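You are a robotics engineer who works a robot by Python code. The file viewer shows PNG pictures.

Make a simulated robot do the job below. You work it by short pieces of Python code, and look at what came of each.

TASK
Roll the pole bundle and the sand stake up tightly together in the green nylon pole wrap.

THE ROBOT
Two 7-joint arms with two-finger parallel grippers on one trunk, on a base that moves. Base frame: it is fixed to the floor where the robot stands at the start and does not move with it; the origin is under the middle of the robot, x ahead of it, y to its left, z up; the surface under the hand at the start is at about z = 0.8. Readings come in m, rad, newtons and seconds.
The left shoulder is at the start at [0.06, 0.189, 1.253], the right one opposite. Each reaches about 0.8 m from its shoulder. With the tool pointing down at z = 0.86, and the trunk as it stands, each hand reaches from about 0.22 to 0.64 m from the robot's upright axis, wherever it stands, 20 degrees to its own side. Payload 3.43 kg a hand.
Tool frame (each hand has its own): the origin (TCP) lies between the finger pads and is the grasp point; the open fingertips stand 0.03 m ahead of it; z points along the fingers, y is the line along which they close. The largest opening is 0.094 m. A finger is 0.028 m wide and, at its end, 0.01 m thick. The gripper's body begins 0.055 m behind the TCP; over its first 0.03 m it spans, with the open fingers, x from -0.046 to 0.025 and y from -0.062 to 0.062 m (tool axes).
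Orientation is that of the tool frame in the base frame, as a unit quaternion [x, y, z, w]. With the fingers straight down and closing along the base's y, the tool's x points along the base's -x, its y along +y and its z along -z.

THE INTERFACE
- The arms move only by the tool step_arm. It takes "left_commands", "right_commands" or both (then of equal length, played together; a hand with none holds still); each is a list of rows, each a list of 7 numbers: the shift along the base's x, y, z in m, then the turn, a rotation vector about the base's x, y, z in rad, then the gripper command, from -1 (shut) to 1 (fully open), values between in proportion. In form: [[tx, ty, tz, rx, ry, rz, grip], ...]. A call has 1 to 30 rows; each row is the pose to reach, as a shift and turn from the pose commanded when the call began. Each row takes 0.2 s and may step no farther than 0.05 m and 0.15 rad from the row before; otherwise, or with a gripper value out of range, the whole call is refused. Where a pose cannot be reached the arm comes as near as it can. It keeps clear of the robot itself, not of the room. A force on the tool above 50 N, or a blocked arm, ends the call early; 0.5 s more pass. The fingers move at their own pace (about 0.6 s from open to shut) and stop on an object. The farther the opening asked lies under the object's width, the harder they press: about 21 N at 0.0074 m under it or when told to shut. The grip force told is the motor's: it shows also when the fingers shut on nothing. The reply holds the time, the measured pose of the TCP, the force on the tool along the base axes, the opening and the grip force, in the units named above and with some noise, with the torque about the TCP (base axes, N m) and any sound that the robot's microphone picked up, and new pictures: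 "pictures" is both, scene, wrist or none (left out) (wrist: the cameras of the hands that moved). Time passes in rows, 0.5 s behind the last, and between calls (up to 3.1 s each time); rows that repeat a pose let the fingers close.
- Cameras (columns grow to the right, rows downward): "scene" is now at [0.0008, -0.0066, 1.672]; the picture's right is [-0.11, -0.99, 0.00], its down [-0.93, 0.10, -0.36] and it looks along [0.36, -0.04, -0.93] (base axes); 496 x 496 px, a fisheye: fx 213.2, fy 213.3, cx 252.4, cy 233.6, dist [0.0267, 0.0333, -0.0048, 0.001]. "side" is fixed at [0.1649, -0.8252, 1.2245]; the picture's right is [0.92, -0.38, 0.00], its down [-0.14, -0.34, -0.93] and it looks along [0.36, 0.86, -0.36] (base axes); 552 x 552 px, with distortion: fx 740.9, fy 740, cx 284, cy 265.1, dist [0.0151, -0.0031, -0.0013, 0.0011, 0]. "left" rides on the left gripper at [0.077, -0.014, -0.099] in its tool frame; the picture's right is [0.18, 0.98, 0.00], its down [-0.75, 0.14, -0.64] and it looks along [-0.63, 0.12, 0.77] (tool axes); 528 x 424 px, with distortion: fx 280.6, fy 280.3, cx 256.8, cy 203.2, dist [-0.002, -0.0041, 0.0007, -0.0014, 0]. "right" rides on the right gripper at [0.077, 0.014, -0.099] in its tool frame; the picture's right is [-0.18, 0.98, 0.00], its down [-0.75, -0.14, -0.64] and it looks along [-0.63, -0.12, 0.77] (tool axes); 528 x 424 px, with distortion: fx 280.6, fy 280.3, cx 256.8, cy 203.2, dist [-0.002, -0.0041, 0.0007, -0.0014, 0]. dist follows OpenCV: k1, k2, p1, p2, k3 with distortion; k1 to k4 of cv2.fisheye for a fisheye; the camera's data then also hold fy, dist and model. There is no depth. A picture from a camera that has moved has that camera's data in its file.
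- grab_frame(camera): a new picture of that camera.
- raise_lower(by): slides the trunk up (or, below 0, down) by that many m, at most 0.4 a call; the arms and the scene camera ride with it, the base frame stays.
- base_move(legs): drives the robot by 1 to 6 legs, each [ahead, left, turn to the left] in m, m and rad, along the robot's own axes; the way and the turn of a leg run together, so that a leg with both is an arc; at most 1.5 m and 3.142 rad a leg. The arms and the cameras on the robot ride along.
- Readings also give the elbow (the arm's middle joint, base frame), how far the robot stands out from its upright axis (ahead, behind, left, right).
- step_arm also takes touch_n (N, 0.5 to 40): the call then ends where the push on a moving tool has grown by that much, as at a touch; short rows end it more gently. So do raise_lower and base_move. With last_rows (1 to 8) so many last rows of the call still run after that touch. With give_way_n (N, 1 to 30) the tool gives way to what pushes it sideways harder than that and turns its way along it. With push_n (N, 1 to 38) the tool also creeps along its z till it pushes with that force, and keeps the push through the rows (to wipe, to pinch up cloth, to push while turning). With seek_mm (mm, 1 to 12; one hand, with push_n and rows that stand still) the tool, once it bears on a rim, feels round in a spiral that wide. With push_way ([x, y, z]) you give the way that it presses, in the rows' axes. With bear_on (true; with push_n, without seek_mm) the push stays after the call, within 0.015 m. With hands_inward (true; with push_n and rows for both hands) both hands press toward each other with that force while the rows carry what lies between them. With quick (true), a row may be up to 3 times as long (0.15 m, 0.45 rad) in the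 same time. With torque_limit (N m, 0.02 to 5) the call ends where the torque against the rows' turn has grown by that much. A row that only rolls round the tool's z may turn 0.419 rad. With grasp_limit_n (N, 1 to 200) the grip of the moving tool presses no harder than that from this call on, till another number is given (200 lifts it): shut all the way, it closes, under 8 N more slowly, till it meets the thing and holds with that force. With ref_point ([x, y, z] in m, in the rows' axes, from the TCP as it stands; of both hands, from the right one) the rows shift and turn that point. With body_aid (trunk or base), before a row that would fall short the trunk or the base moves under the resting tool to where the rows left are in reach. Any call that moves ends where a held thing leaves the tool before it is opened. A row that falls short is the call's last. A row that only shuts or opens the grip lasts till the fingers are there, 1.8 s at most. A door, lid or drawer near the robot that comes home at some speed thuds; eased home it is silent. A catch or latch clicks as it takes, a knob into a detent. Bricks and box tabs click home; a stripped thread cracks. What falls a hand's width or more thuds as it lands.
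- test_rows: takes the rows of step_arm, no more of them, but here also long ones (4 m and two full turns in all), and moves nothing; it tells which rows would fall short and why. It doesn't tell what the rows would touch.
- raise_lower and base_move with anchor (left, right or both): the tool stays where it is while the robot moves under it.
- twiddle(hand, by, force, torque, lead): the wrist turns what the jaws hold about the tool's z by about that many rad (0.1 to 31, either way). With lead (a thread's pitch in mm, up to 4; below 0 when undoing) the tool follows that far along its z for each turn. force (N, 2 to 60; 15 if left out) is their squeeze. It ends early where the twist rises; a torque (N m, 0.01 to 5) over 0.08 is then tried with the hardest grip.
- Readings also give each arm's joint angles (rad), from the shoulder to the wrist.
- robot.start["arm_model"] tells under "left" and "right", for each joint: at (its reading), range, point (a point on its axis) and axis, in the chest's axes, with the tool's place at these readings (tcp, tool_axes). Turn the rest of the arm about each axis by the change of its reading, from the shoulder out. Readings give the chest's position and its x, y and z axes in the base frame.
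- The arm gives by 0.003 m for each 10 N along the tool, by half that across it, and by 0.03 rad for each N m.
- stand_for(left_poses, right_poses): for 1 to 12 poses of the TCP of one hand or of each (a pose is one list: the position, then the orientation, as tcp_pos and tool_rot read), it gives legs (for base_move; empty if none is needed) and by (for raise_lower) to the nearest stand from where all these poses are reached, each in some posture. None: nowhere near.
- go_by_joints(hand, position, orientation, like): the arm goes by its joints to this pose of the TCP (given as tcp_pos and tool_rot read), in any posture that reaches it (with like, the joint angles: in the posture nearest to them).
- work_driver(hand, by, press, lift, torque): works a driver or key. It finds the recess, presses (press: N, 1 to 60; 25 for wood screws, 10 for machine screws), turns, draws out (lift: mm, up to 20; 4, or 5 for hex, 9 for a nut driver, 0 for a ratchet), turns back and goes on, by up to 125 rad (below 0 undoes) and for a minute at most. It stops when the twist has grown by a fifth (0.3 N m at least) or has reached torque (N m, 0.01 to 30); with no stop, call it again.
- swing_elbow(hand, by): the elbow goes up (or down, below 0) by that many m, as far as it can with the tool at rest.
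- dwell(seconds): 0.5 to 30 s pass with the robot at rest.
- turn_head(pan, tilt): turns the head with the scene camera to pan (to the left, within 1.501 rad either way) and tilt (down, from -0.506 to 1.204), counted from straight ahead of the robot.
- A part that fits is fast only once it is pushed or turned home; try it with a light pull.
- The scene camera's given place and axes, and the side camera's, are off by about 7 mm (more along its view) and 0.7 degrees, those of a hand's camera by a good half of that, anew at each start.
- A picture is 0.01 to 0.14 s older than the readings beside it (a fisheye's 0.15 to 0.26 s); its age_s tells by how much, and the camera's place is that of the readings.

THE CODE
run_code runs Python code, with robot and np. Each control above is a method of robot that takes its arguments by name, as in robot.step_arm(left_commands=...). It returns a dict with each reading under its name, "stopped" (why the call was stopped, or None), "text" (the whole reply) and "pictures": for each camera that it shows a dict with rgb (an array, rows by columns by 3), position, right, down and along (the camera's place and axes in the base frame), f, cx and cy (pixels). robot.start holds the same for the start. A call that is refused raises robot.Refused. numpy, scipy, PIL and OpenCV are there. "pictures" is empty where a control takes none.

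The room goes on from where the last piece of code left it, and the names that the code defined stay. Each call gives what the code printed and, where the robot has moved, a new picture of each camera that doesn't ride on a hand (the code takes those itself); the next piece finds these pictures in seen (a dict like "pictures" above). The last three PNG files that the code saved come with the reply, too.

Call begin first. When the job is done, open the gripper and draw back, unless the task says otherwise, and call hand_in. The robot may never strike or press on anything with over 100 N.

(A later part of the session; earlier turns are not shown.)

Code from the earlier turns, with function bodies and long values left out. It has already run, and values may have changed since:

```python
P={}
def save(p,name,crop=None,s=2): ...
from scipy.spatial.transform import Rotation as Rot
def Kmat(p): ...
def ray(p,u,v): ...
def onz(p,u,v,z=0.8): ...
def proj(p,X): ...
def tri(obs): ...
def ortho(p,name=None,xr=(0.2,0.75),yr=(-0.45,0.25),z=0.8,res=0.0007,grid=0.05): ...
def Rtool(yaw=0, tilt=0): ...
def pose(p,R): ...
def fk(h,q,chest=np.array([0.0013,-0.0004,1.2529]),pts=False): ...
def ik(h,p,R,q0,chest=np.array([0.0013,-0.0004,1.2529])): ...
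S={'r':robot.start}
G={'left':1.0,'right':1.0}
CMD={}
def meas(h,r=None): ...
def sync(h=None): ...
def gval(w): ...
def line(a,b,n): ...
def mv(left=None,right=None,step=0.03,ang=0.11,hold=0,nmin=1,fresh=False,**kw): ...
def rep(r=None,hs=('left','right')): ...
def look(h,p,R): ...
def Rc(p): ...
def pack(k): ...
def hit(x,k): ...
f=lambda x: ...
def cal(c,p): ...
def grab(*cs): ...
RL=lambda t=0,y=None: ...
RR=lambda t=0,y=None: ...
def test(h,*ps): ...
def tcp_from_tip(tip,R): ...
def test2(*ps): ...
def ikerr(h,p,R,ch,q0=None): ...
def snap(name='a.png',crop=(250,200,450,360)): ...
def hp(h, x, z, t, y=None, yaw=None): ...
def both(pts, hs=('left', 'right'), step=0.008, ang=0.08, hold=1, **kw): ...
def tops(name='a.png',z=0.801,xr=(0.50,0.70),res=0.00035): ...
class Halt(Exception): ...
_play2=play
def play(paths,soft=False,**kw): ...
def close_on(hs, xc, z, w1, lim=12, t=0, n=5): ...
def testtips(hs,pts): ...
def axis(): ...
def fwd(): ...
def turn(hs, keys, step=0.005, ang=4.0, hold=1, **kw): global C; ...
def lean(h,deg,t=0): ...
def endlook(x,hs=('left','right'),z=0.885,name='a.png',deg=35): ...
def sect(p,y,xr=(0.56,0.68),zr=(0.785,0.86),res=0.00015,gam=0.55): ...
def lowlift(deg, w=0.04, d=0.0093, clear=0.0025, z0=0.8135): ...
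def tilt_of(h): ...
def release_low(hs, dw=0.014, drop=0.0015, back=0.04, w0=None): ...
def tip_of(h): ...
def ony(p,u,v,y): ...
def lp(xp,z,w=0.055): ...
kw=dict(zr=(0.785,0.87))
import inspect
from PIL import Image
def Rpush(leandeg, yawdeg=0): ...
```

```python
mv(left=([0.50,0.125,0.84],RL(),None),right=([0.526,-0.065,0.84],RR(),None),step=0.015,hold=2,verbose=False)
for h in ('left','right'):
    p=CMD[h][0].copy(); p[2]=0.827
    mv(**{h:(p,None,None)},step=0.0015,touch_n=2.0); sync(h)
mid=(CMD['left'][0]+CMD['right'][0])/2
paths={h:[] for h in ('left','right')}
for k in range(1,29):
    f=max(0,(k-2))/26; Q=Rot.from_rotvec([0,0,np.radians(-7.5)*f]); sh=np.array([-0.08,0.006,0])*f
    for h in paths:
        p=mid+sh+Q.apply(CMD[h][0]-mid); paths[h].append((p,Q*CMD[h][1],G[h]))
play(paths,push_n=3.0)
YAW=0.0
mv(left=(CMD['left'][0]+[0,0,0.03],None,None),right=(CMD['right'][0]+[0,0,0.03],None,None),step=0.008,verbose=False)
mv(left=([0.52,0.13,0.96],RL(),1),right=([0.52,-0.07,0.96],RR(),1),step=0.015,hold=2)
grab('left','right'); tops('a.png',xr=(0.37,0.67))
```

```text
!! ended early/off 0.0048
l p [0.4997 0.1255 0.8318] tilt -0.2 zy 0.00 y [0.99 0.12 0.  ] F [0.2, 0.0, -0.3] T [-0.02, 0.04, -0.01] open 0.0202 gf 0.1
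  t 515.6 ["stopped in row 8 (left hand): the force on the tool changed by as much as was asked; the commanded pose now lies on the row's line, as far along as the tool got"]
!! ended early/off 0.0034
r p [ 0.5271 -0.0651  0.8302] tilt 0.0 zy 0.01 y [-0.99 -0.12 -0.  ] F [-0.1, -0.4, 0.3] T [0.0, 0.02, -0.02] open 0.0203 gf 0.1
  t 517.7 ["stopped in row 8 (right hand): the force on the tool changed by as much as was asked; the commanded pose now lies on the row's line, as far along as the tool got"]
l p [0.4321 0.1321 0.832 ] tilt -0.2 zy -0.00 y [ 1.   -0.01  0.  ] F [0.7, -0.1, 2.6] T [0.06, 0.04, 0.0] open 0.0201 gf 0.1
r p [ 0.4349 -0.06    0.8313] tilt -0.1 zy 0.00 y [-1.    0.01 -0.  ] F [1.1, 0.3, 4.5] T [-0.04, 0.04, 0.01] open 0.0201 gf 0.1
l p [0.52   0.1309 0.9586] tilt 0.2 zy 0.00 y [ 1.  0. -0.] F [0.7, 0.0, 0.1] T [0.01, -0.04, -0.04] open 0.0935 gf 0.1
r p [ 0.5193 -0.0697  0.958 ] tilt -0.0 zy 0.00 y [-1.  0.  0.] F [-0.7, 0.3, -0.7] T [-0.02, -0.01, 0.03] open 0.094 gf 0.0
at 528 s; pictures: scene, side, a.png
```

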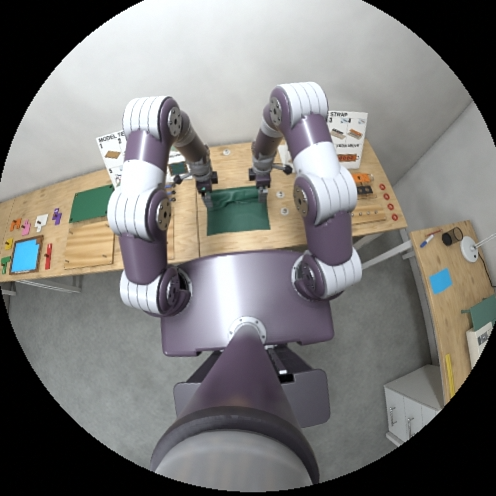

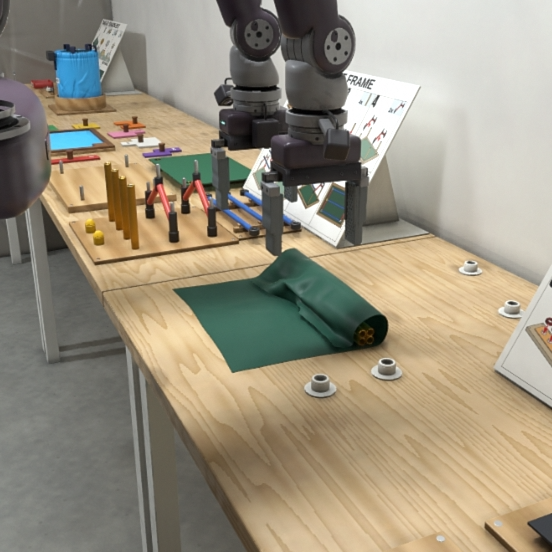

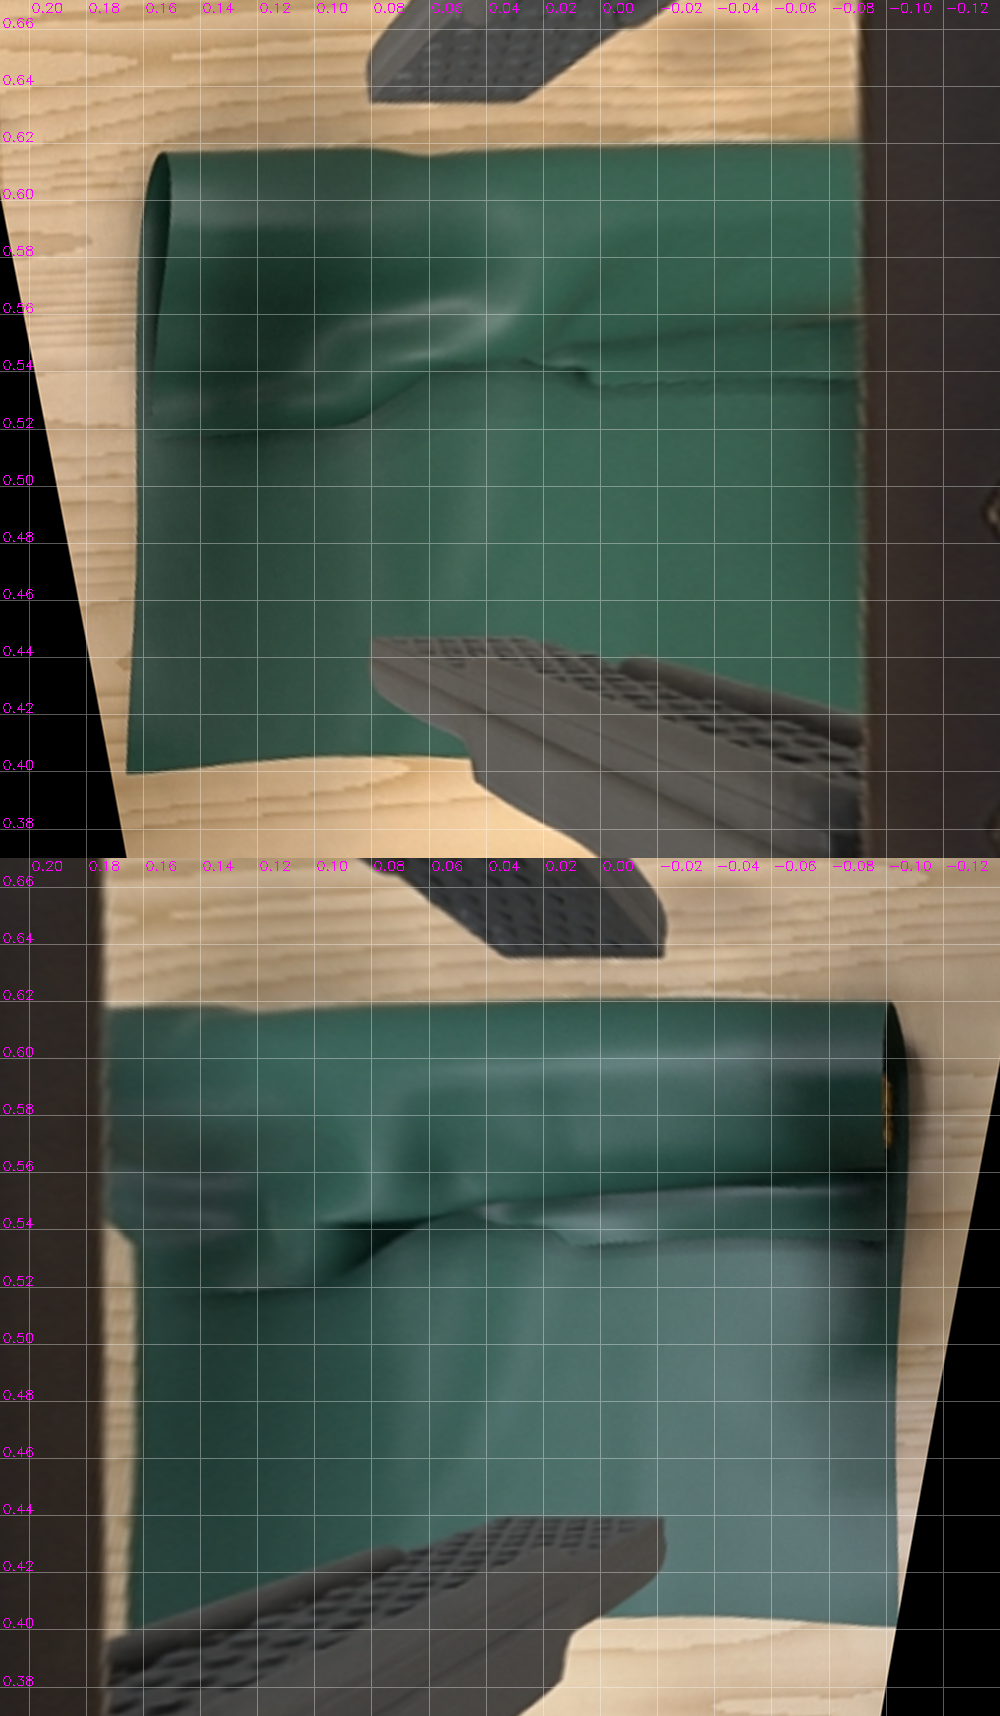

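```python
am=robot.start['arm_model']
for j in am['right']['joints'] if 'joints' in am['right'] else am['right']: print(j)
print({k:v for k,v in am['right'].items() if k!='joints'})
print(S['r']['text'])
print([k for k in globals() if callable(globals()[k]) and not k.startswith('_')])
def Rp2(ld,yw=0): return Rot.from_rotvec([0,0,np.radians(yw)])*Rot.from_rotvec([np.radians(ld),0,0])
for nm,base in (('camout',Rtool(90,0)),('camnear',Rtool(0,0)),('camtop',Rtool(-90,0))):
  for ld in (40,45,50,55):
    R=Rp2(ld)*base
    tcp=np.array([0.58,-0.10,0.814])-R.apply([0,0,0.03])
    print(nm,ld,end=' '); test('right',(CMD['right'][0],Rtool(0,0)),(CMD['right'][0],base),(tcp+[0,-0.02,0.08],R),(tcp,R))
```

```text
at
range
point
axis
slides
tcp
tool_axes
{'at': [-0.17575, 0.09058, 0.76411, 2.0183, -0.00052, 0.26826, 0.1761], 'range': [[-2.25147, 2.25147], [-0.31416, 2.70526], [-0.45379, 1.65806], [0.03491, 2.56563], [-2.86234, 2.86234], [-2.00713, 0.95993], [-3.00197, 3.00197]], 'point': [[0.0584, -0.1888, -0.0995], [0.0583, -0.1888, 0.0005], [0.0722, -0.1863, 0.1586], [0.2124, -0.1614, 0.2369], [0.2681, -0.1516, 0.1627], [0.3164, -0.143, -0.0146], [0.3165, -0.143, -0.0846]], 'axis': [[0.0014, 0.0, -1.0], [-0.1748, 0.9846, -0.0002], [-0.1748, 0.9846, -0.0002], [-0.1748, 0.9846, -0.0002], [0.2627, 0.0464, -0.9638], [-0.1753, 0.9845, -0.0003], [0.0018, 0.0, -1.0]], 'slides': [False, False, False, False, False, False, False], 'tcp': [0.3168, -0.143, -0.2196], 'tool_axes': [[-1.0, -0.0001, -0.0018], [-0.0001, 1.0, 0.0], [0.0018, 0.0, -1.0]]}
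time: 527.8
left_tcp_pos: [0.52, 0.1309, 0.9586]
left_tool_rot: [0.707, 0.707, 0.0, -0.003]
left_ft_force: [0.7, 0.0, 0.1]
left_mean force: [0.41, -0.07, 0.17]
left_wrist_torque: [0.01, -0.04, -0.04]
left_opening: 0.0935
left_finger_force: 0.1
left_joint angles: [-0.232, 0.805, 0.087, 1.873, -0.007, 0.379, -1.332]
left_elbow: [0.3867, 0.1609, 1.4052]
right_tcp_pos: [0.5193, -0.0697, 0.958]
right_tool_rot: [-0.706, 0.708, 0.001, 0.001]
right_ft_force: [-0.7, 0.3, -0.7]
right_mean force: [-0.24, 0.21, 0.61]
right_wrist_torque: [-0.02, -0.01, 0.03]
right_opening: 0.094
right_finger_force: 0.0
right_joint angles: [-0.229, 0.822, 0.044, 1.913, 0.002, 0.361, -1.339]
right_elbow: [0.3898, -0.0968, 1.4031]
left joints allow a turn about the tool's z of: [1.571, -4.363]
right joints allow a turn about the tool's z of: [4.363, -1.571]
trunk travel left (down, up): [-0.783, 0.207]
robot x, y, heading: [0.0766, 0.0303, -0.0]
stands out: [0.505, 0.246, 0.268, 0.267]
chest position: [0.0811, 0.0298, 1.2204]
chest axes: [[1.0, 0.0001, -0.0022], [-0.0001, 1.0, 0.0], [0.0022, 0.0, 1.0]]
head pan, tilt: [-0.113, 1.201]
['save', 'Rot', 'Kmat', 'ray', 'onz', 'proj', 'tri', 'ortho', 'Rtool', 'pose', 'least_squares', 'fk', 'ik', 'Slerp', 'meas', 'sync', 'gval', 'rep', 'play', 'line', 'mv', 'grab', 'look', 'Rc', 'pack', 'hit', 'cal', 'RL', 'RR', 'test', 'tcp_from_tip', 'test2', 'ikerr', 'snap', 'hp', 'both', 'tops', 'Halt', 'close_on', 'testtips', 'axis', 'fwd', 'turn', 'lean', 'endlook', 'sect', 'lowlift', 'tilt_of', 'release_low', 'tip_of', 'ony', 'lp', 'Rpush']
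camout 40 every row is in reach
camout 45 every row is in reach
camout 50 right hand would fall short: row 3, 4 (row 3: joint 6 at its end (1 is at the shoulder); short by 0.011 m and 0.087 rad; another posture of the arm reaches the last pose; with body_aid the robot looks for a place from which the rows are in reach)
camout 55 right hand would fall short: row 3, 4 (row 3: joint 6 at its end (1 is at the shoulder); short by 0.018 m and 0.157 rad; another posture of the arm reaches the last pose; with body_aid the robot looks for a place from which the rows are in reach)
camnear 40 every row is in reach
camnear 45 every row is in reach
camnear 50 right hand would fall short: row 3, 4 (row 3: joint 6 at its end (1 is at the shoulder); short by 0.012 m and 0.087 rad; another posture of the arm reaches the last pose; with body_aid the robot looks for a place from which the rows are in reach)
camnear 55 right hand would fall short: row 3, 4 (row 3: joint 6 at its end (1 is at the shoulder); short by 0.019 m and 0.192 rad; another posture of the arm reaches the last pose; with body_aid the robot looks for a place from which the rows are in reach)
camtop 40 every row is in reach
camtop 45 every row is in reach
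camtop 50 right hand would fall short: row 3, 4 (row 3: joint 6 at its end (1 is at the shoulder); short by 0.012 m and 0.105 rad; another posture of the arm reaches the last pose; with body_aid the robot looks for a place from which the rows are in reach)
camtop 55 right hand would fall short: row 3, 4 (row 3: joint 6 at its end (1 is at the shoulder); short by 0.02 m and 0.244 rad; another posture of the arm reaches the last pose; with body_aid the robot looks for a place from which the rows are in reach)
at 528 s; pictures: scene, side
```

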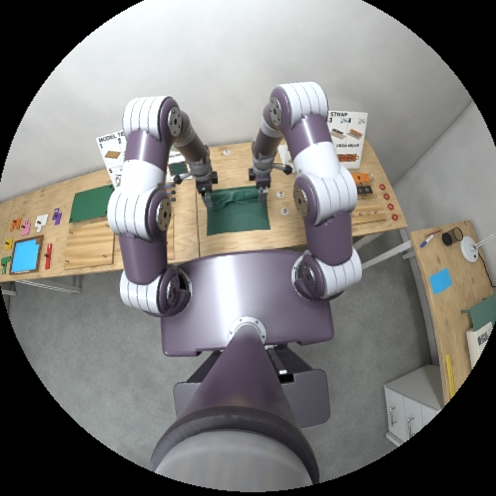

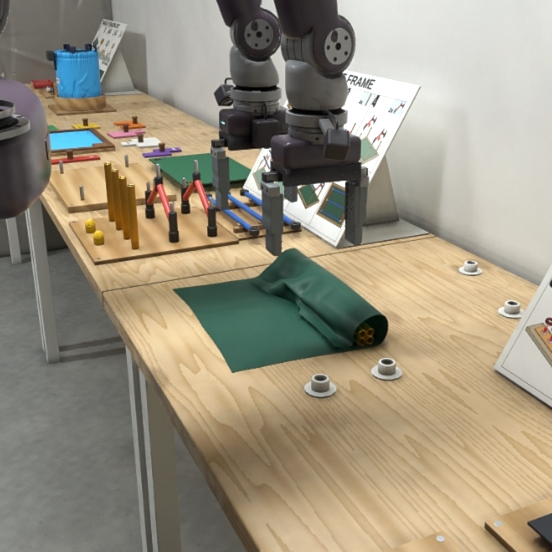

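```python
mv(right=([0.585,-0.135,0.93],lean('right',44),1),left=([0.615,0.20,0.94],lean('left',38),1),step=0.015,ang=0.05,verbose=False)
mv(right=([0.585,-0.135,0.843],lean('right',44),1),left=([0.61,0.20,0.88],Rot.from_rotvec([0,0,-0.15])*lean('left',38),1),step=0.01,hold=2,touch_n=4)
grab('left','right')
def zoomat(c,pt,half=60,k=7,gam=0.5):
    u,v=proj(P[c],np.array([pt]))[0]; u=int(u);v=int(v)
    im=Image.fromarray((255*(P[c]['rgb']/255.)**gam).astype(np.uint8)).crop((u-half,v-half,u+half,v+half))
    return np.array(im.resize((2*half*k,2*half*k),Image.LANCZOS).rotate(180 if c!='side' else 0))
Image.fromarray(np.hstack([zoomat('left',[0.58,0.16,0.82]),zoomat('right',[0.58,-0.105,0.82])])).save('a.png')
print(P['left']['position'],P['right']['position'])
```

```text
!! ended early/off 0.0458
l p [0.6131 0.1997 0.9147] tilt 2.4 zy -0.61 y [ 1.   -0.05 -0.  ] F [0.3, -0.6, -0.4] T [-0.02, -0.01, -0.01] open 0.0935 gf 0.1
r p [ 0.5828 -0.1336  0.8887] tilt -0.4 zy 0.69 y [-1.    0.01  0.  ] F [0.5, 0.2, -0.6] T [-0.02, 0.02, 0.01] open 0.094 gf 0.0
  t 533.6 ['left hand out of reach, approached as far as the arm can: row 4 (row 4: joint 6 at its end (1 is at the shoulder); short by 0.004 m and 0.017 rad)']
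Traceback (most recent call last):
  File "code72", line 2, in <module>
    mv(right=([0.585,-0.135,0.843],lean('right',44),1),left=([0.61,0.20,0.88],Rot.from_rotvec([0,0,-0.15])*lean('left',38),1),step=0.01,hold=2,touch_n=4)
    ~~^^^^^^^^^^^^^^^^^^^^^^^^^^^^^^^^^^^^^^^^^^^^^^^^^^^^^^^^^^^^^^^^^^^^^^^^^^^^^^^^^^^^^^^^^^^^^^^^^^^^^^^^^^^^^^^^^^^^^^^^^^^^^^^^^^^^^^^^^^^^^^^^^^^
  File "code5", line 48, in mv
    return play({h:line(A[h],B[h],n)+[B[h]]*hold for h in T},**kw)
  File "code29", line 6, in play
    if not S['ok'] and not soft and not ('touch_n' in kw and r.get('stopped')): raise Halt('ended early')
                                                                                ^^^^^^^^^^^^^^^^^^^^^^^^^
Halt: ended early
at 534 s; pictures: scene, side
```

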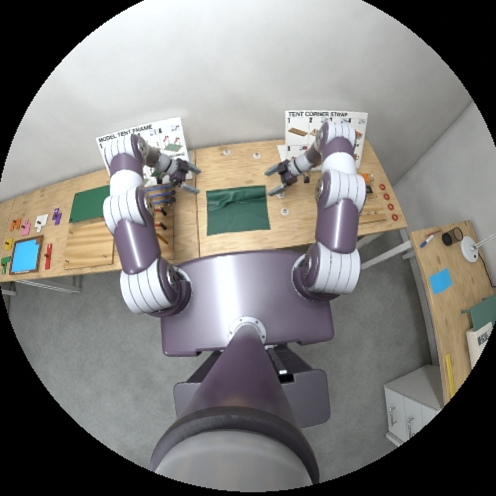

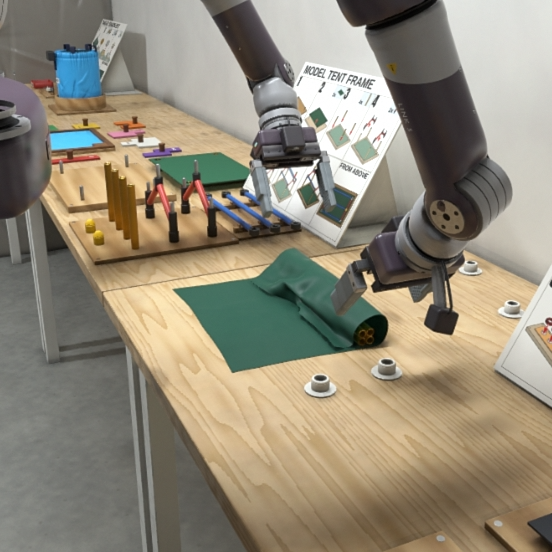

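```python
mv(left=([0.605,0.19,0.915],Rot.from_rotvec([0,0,-0.1])*lean('left',33),1),ang=0.04,verbose=False)
mv(right=([0.585,-0.135,0.845],lean('right',43),1),left=([0.605,0.19,0.872],None,1),step=0.008,hold=2,touch_n=4)
grab('left','right')
def zoomat(c,pt,half=60,k=7,gam=0.5):
    u,v=proj(P[c],np.array([pt]))[0]; u=int(u);v=int(v)
    im=Image.fromarray((255*(P[c]['rgb']/255.)**gam).astype(np.uint8)).crop((u-half,v-half,u+half,v+half))
    return np.array(im.resize((2*half*k,2*half*k),Image.LANCZOS).rotate(180 if c!='side' else 0))
Image.fromarray(np.hstack([zoomat('left',[0.58,0.16,0.82]),zoomat('right',[0.58,-0.105,0.82])])).save('a.png')
print(P['left']['position'],P['right']['position'])
```

```text
l p [0.6051 0.1896 0.8727] tilt 4.0 zy -0.54 y [ 0.99 -0.1  -0.  ] F [0.1, 0.2, 1.0] T [-0.03, 0.01, 0.02] open 0.0935 gf 0.1
r p [ 0.5849 -0.1368  0.8462] tilt -0.2 zy 0.68 y [-1.    0.01  0.  ] F [0.4, -0.5, -0.2] T [-0.01, -0.02, 0.01] open 0.094 gf 0.1
[0.599  0.3149 0.9159] [ 0.5669 -0.2509  0.8662]
at 537 s; pictures: scene, side, a.png
```

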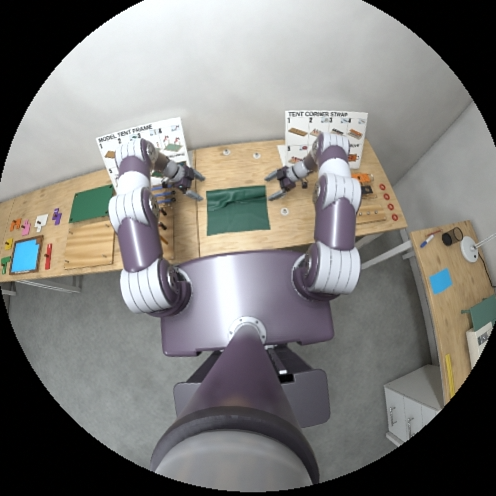

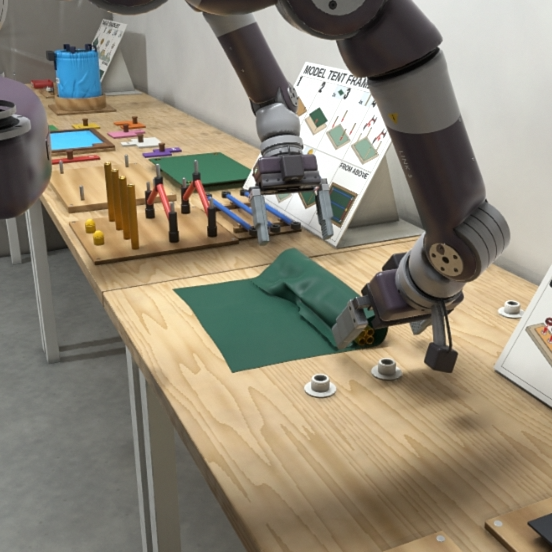

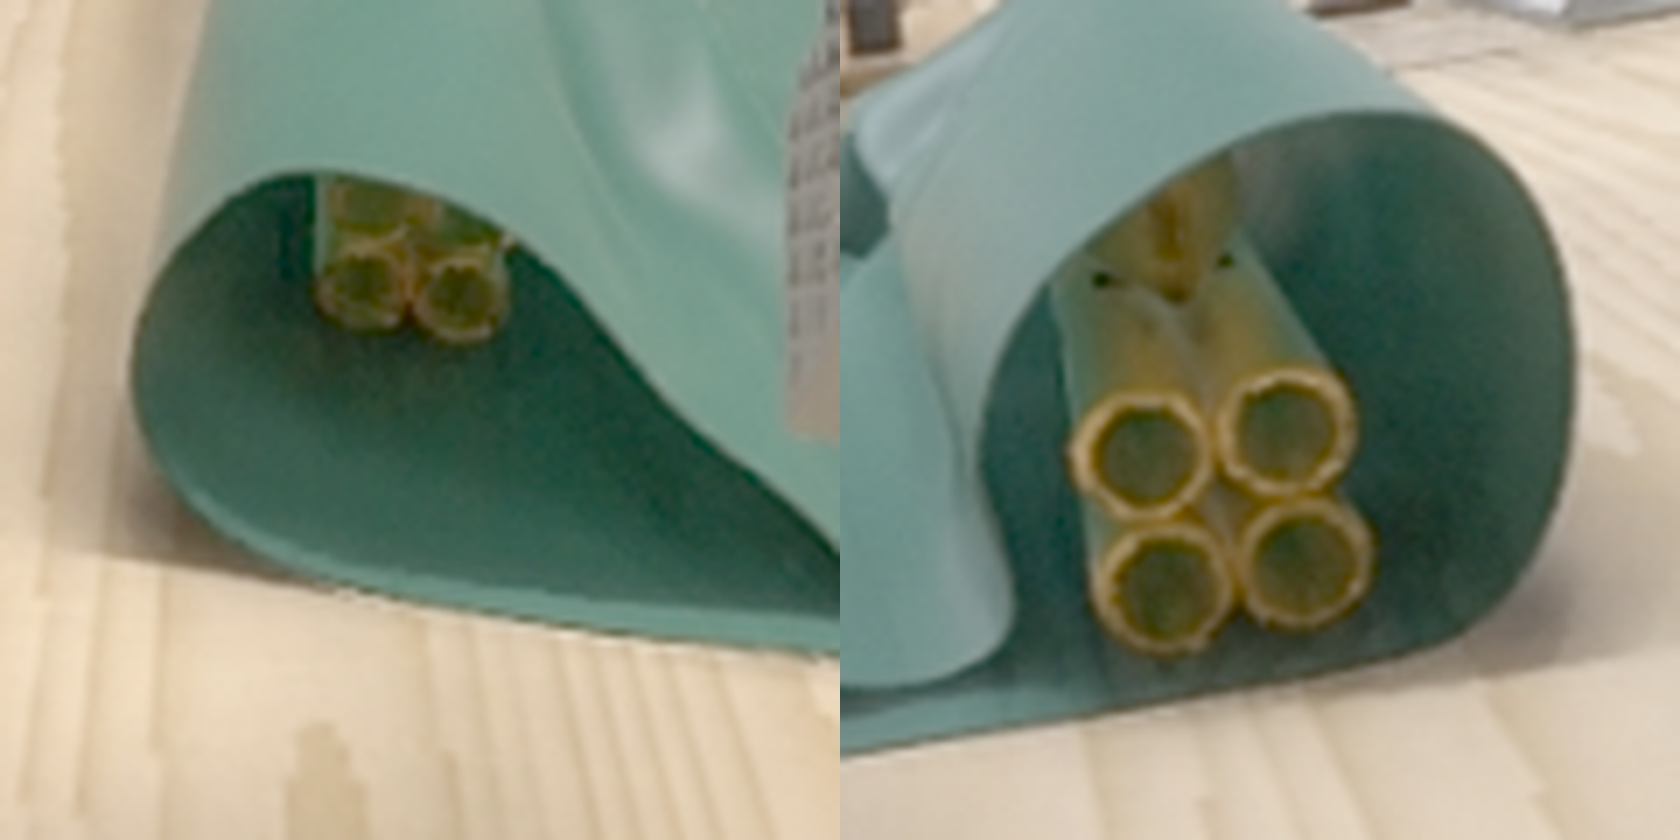

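```python
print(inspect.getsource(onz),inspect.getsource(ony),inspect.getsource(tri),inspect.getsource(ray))
def unz(c,pt,px,half=60,k=7):
    u,v=proj(P[c],np.array([pt]))[0]; u=int(u);v=int(v)
    if c=='side': return (u-half+px[0]/k-0.5, v-half+px[1]/k-0.5)
    return (u+half-px[0]/k-0.5, v+half-px[1]/k-0.5)
def hitz(c,uv,z):
    d=ray(P[c],uv) if ray.__code__.co_argcount==2 else ray(P[c],*uv); o=np.array(P[c]['position']); d=np.array(d).ravel(); return o+d*(z-o[2])/d[2]
cr=[0.58,-0.105,0.82]; cl=[0.58,0.16,0.82]
for nm,px,z in (('botfront',(325,592),0.807),('botrear',(465,565),0.807),('topfront',(302,455),0.8185),('toprear',(448,432),0.8185),('staketip',(340,298),0.823),('edge',(420,678),0.8005)):
    print(nm,hitz('right',unz('right',cr,px),z))
for nm,px,z in (('botrear',(362,285),0.807),('botfront',(460,297),0.807),('edge',(420,605),0.8005)):
    print(nm,hitz('left',unz('left',cl,px),z))
Image.fromarray(sect(P['right'],-0.105,xr=(0.52,0.64))).save('a.png')
Image.fromarray(sect(P['left'],0.163,xr=(0.52,0.64))).save('b.png')
```

```text
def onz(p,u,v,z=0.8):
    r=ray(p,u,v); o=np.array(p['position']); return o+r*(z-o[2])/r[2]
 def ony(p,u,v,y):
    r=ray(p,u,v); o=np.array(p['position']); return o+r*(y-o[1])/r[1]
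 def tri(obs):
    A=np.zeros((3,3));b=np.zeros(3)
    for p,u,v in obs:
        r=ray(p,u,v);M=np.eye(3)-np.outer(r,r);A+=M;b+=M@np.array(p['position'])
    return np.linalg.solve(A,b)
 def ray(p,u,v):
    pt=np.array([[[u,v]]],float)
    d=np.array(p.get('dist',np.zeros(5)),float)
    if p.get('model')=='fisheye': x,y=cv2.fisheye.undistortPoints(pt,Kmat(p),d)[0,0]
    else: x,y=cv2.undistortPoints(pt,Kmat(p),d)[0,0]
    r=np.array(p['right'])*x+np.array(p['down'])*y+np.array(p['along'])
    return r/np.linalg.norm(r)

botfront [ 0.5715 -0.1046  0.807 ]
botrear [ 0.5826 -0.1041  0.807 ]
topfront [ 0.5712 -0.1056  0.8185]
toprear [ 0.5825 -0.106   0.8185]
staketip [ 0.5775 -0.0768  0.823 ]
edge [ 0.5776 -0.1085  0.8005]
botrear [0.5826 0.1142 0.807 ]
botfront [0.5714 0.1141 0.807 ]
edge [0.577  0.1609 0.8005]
at 537 s; pictures: a.png, b.png
```

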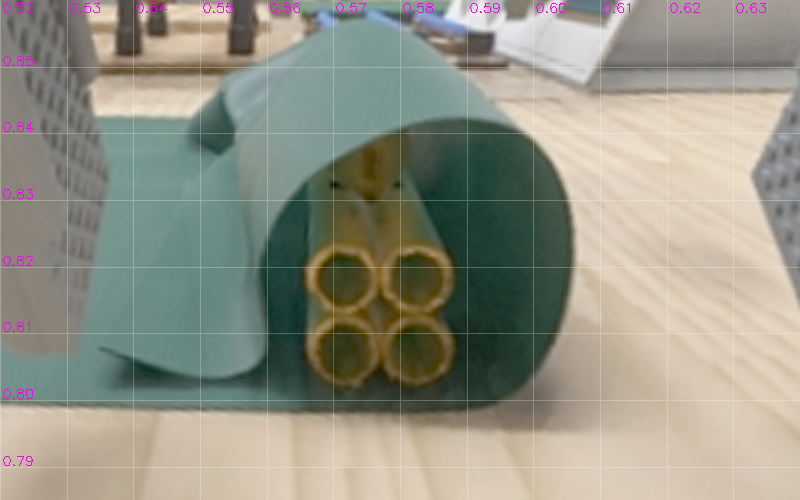

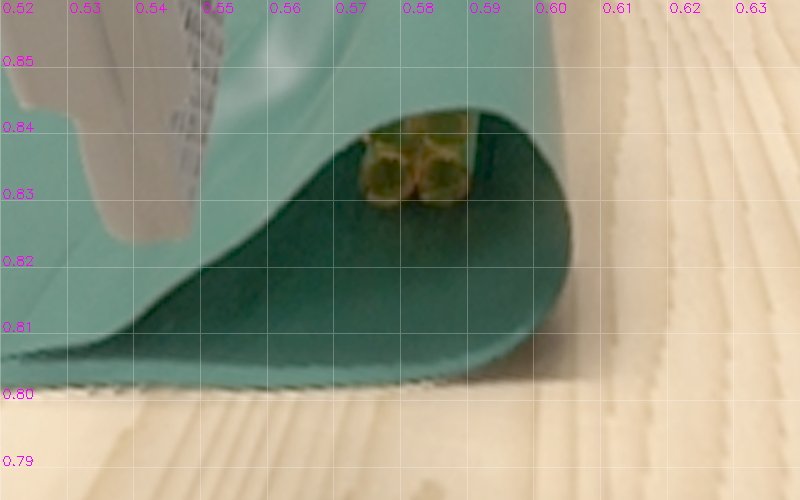

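```python
Rp=Rp2(44)*Rtool(0,0)
def ptcp(x,y,z): return np.array([x,y,z])-Rp.apply([0,-0.047,0.03])   # lower finger's pad corner at (x,y,z)
print(Rp.apply([0,-0.047,0.03]),Rp.apply([0,-0.057,0.03]))
mv(right=([0.585,-0.135,0.93],None,1),step=0.015,verbose=False)
mv(right=([0.585,-0.12,0.93],Rp,1),ang=0.1,verbose=False)
mv(right=(ptcp(0.585,-0.125,0.83),Rp,1),step=0.01,hold=1,verbose=False)
mv(right=(ptcp(0.585,-0.118,0.8135),Rp,1),step=0.004,hold=2,touch_n=3)
snap('a.png',crop=(280,260,460,400))
```

```text
[ 0.     -0.013  -0.0542] [ 0.     -0.0202 -0.0612]
r p [ 0.5845 -0.1046  0.8681] tilt 0.3 zy 0.69 y [-0.    0.72  0.69] F [-0.9, -0.6, -0.6] T [0.0, -0.03, 0.02] open 0.094 gf 0.0
at 545 s; pictures: scene, side, a.png
```

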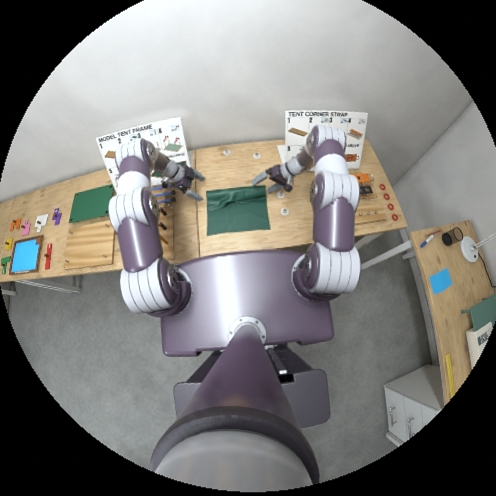

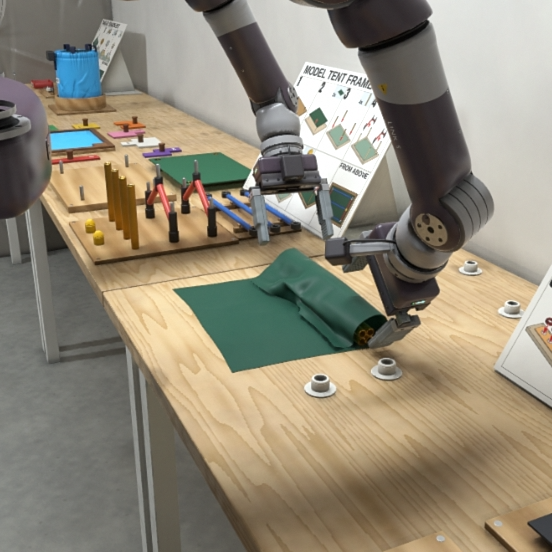

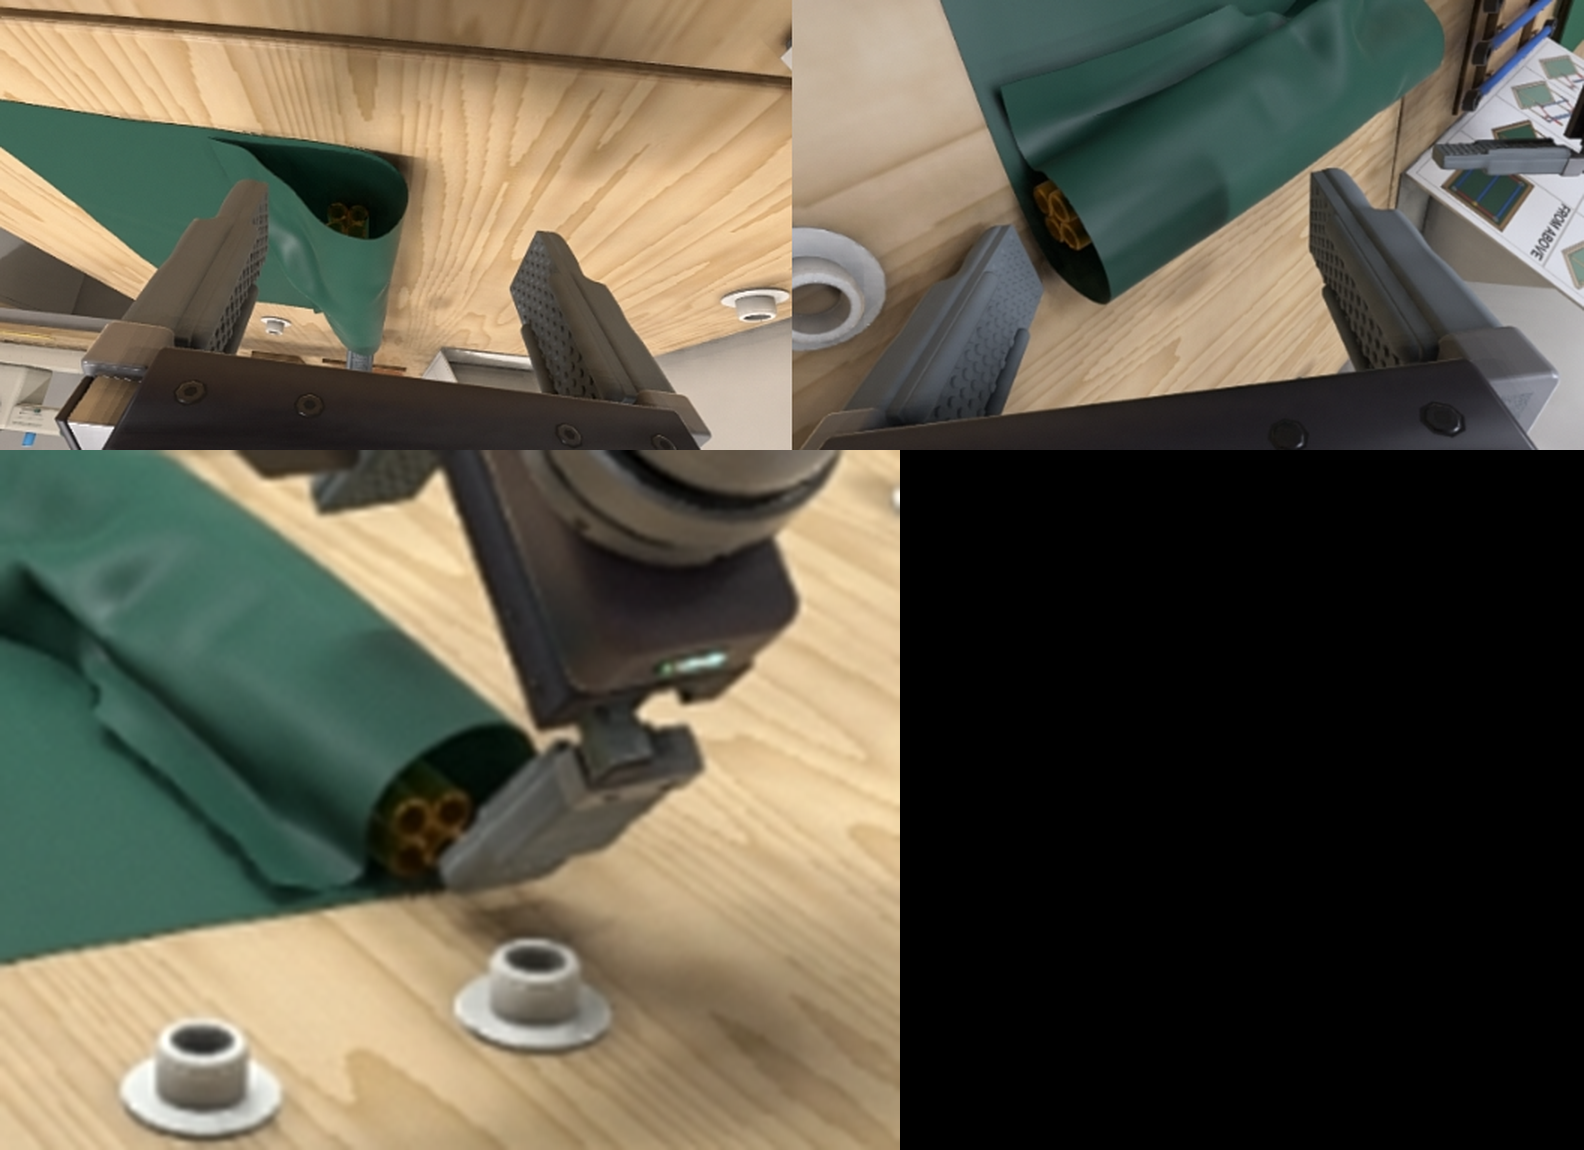

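```python
mv(right=(ptcp(0.5825,-0.116,0.8135),Rp,1),step=0.002,verbose=False)
mv(right=(ptcp(0.5825,-0.098,0.8135),Rp,1),step=0.002,hold=1,touch_n=4)
snap('b.png',crop=(280,260,460,400))
```

```text
r p [ 0.5828 -0.0849  0.8688] tilt 0.1 zy 0.69 y [-0.    0.72  0.69] F [0.1, 0.2, 0.2] T [-0.05, 0.01, 0.01] open 0.0941 gf 0.5
at 548 s; pictures: scene, side, b.png
```

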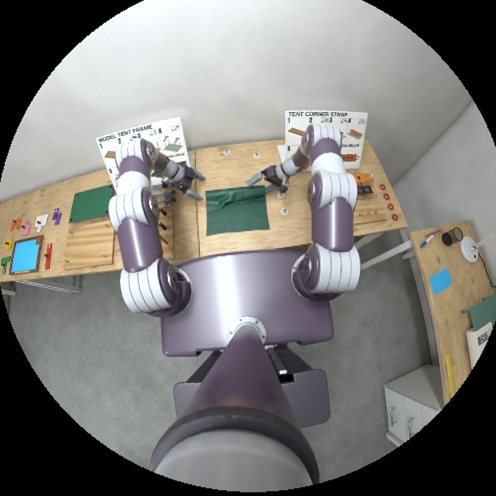

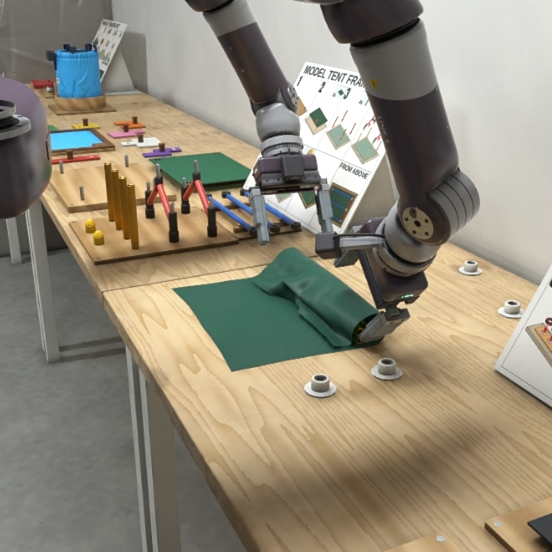

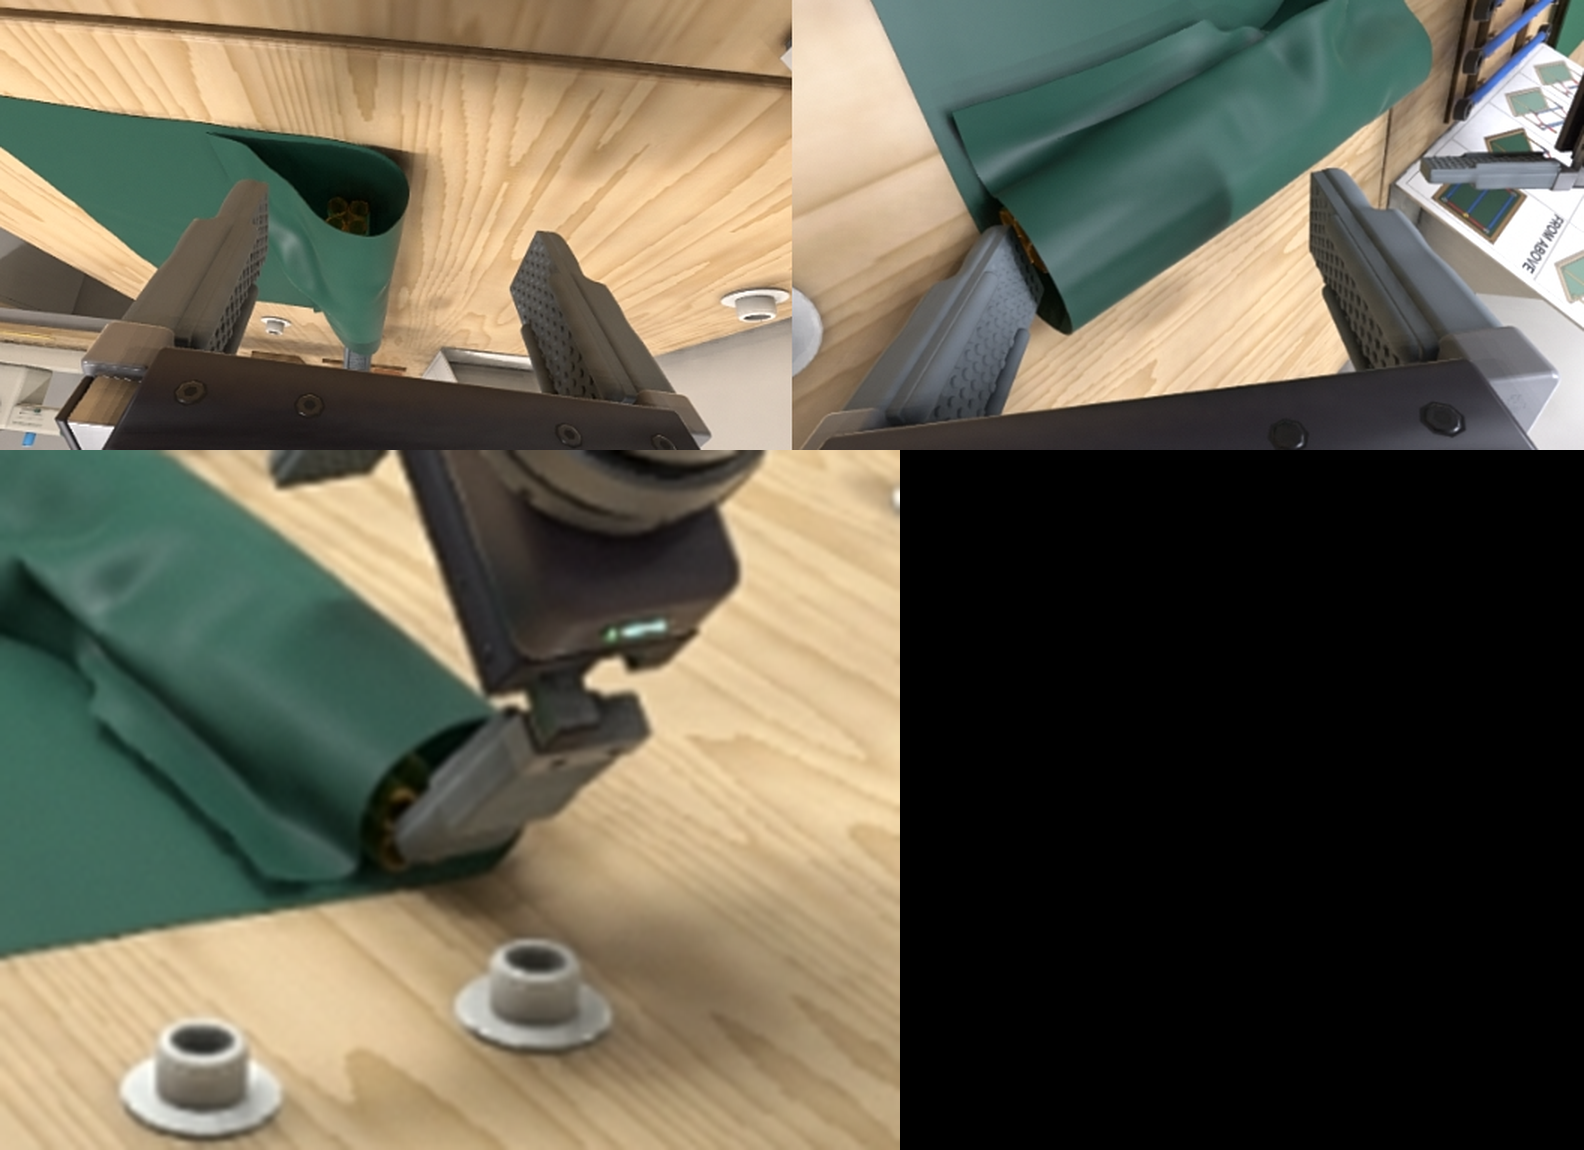

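```python
mv(left=([0.60,0.18,0.95],None,1),step=0.015,verbose=False)
mv(left=([0.52,0.11,0.96],RL(),gval(0.04)),step=0.012,ang=0.06,verbose=False)
mv(left=([0.49,0.045,0.90],RL(),None),step=0.012,verbose=False)
mv(left=([0.49,0.045,0.838],RL(),None),step=0.012,hold=1,verbose=False)
mv(left=([0.49,0.045,0.827],RL(),None),step=0.0015,touch_n=2.5); sync('left')
play({'left':[(CMD['left'][0],CMD['left'][1],G['left'])]*5},push_n=5,bear_on=True)
grab('right'); 
Image.fromarray(ortho(P['right'],xr=(0.48,0.64),yr=(-0.14,0.0),res=0.0002,grid=0.01,z=0.801)).save('a.png')
mv(right=(ptcp(0.5825,-0.085,0.8135),Rp,1),step=0.002,hold=1,touch_n=4)
snap('b.png',crop=(280,260,460,400))
```

```text
!! ended early/off 0.0048
l p [0.49   0.0465 0.8316] tilt 0.1 zy -0.00 y [ 1. -0. -0.] F [0.2, 0.2, 0.6] T [0.02, -0.02, 0.01] open 0.04 gf 0.0
  t 558.4 ["stopped in row 8 (left hand): the force on the tool changed by as much as was asked; the commanded pose now lies on the row's line, as far along as the tool got"]
l p [0.49   0.0462 0.8314] tilt -0.1 zy 0.00 y [ 1. -0.  0.] F [-0.2, 1.0, 4.9] T [0.05, 0.02, 0.0] open 0.04 gf 0.0
r p [ 0.5817 -0.0729  0.8681] tilt 0.1 zy 0.69 y [-0.    0.72  0.69] F [-0.3, 0.2, 0.5] T [-0.03, 0.0, 0.03] open 0.0941 gf 0.1
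at 562 s; pictures: scene, side, a.png, b.png
```

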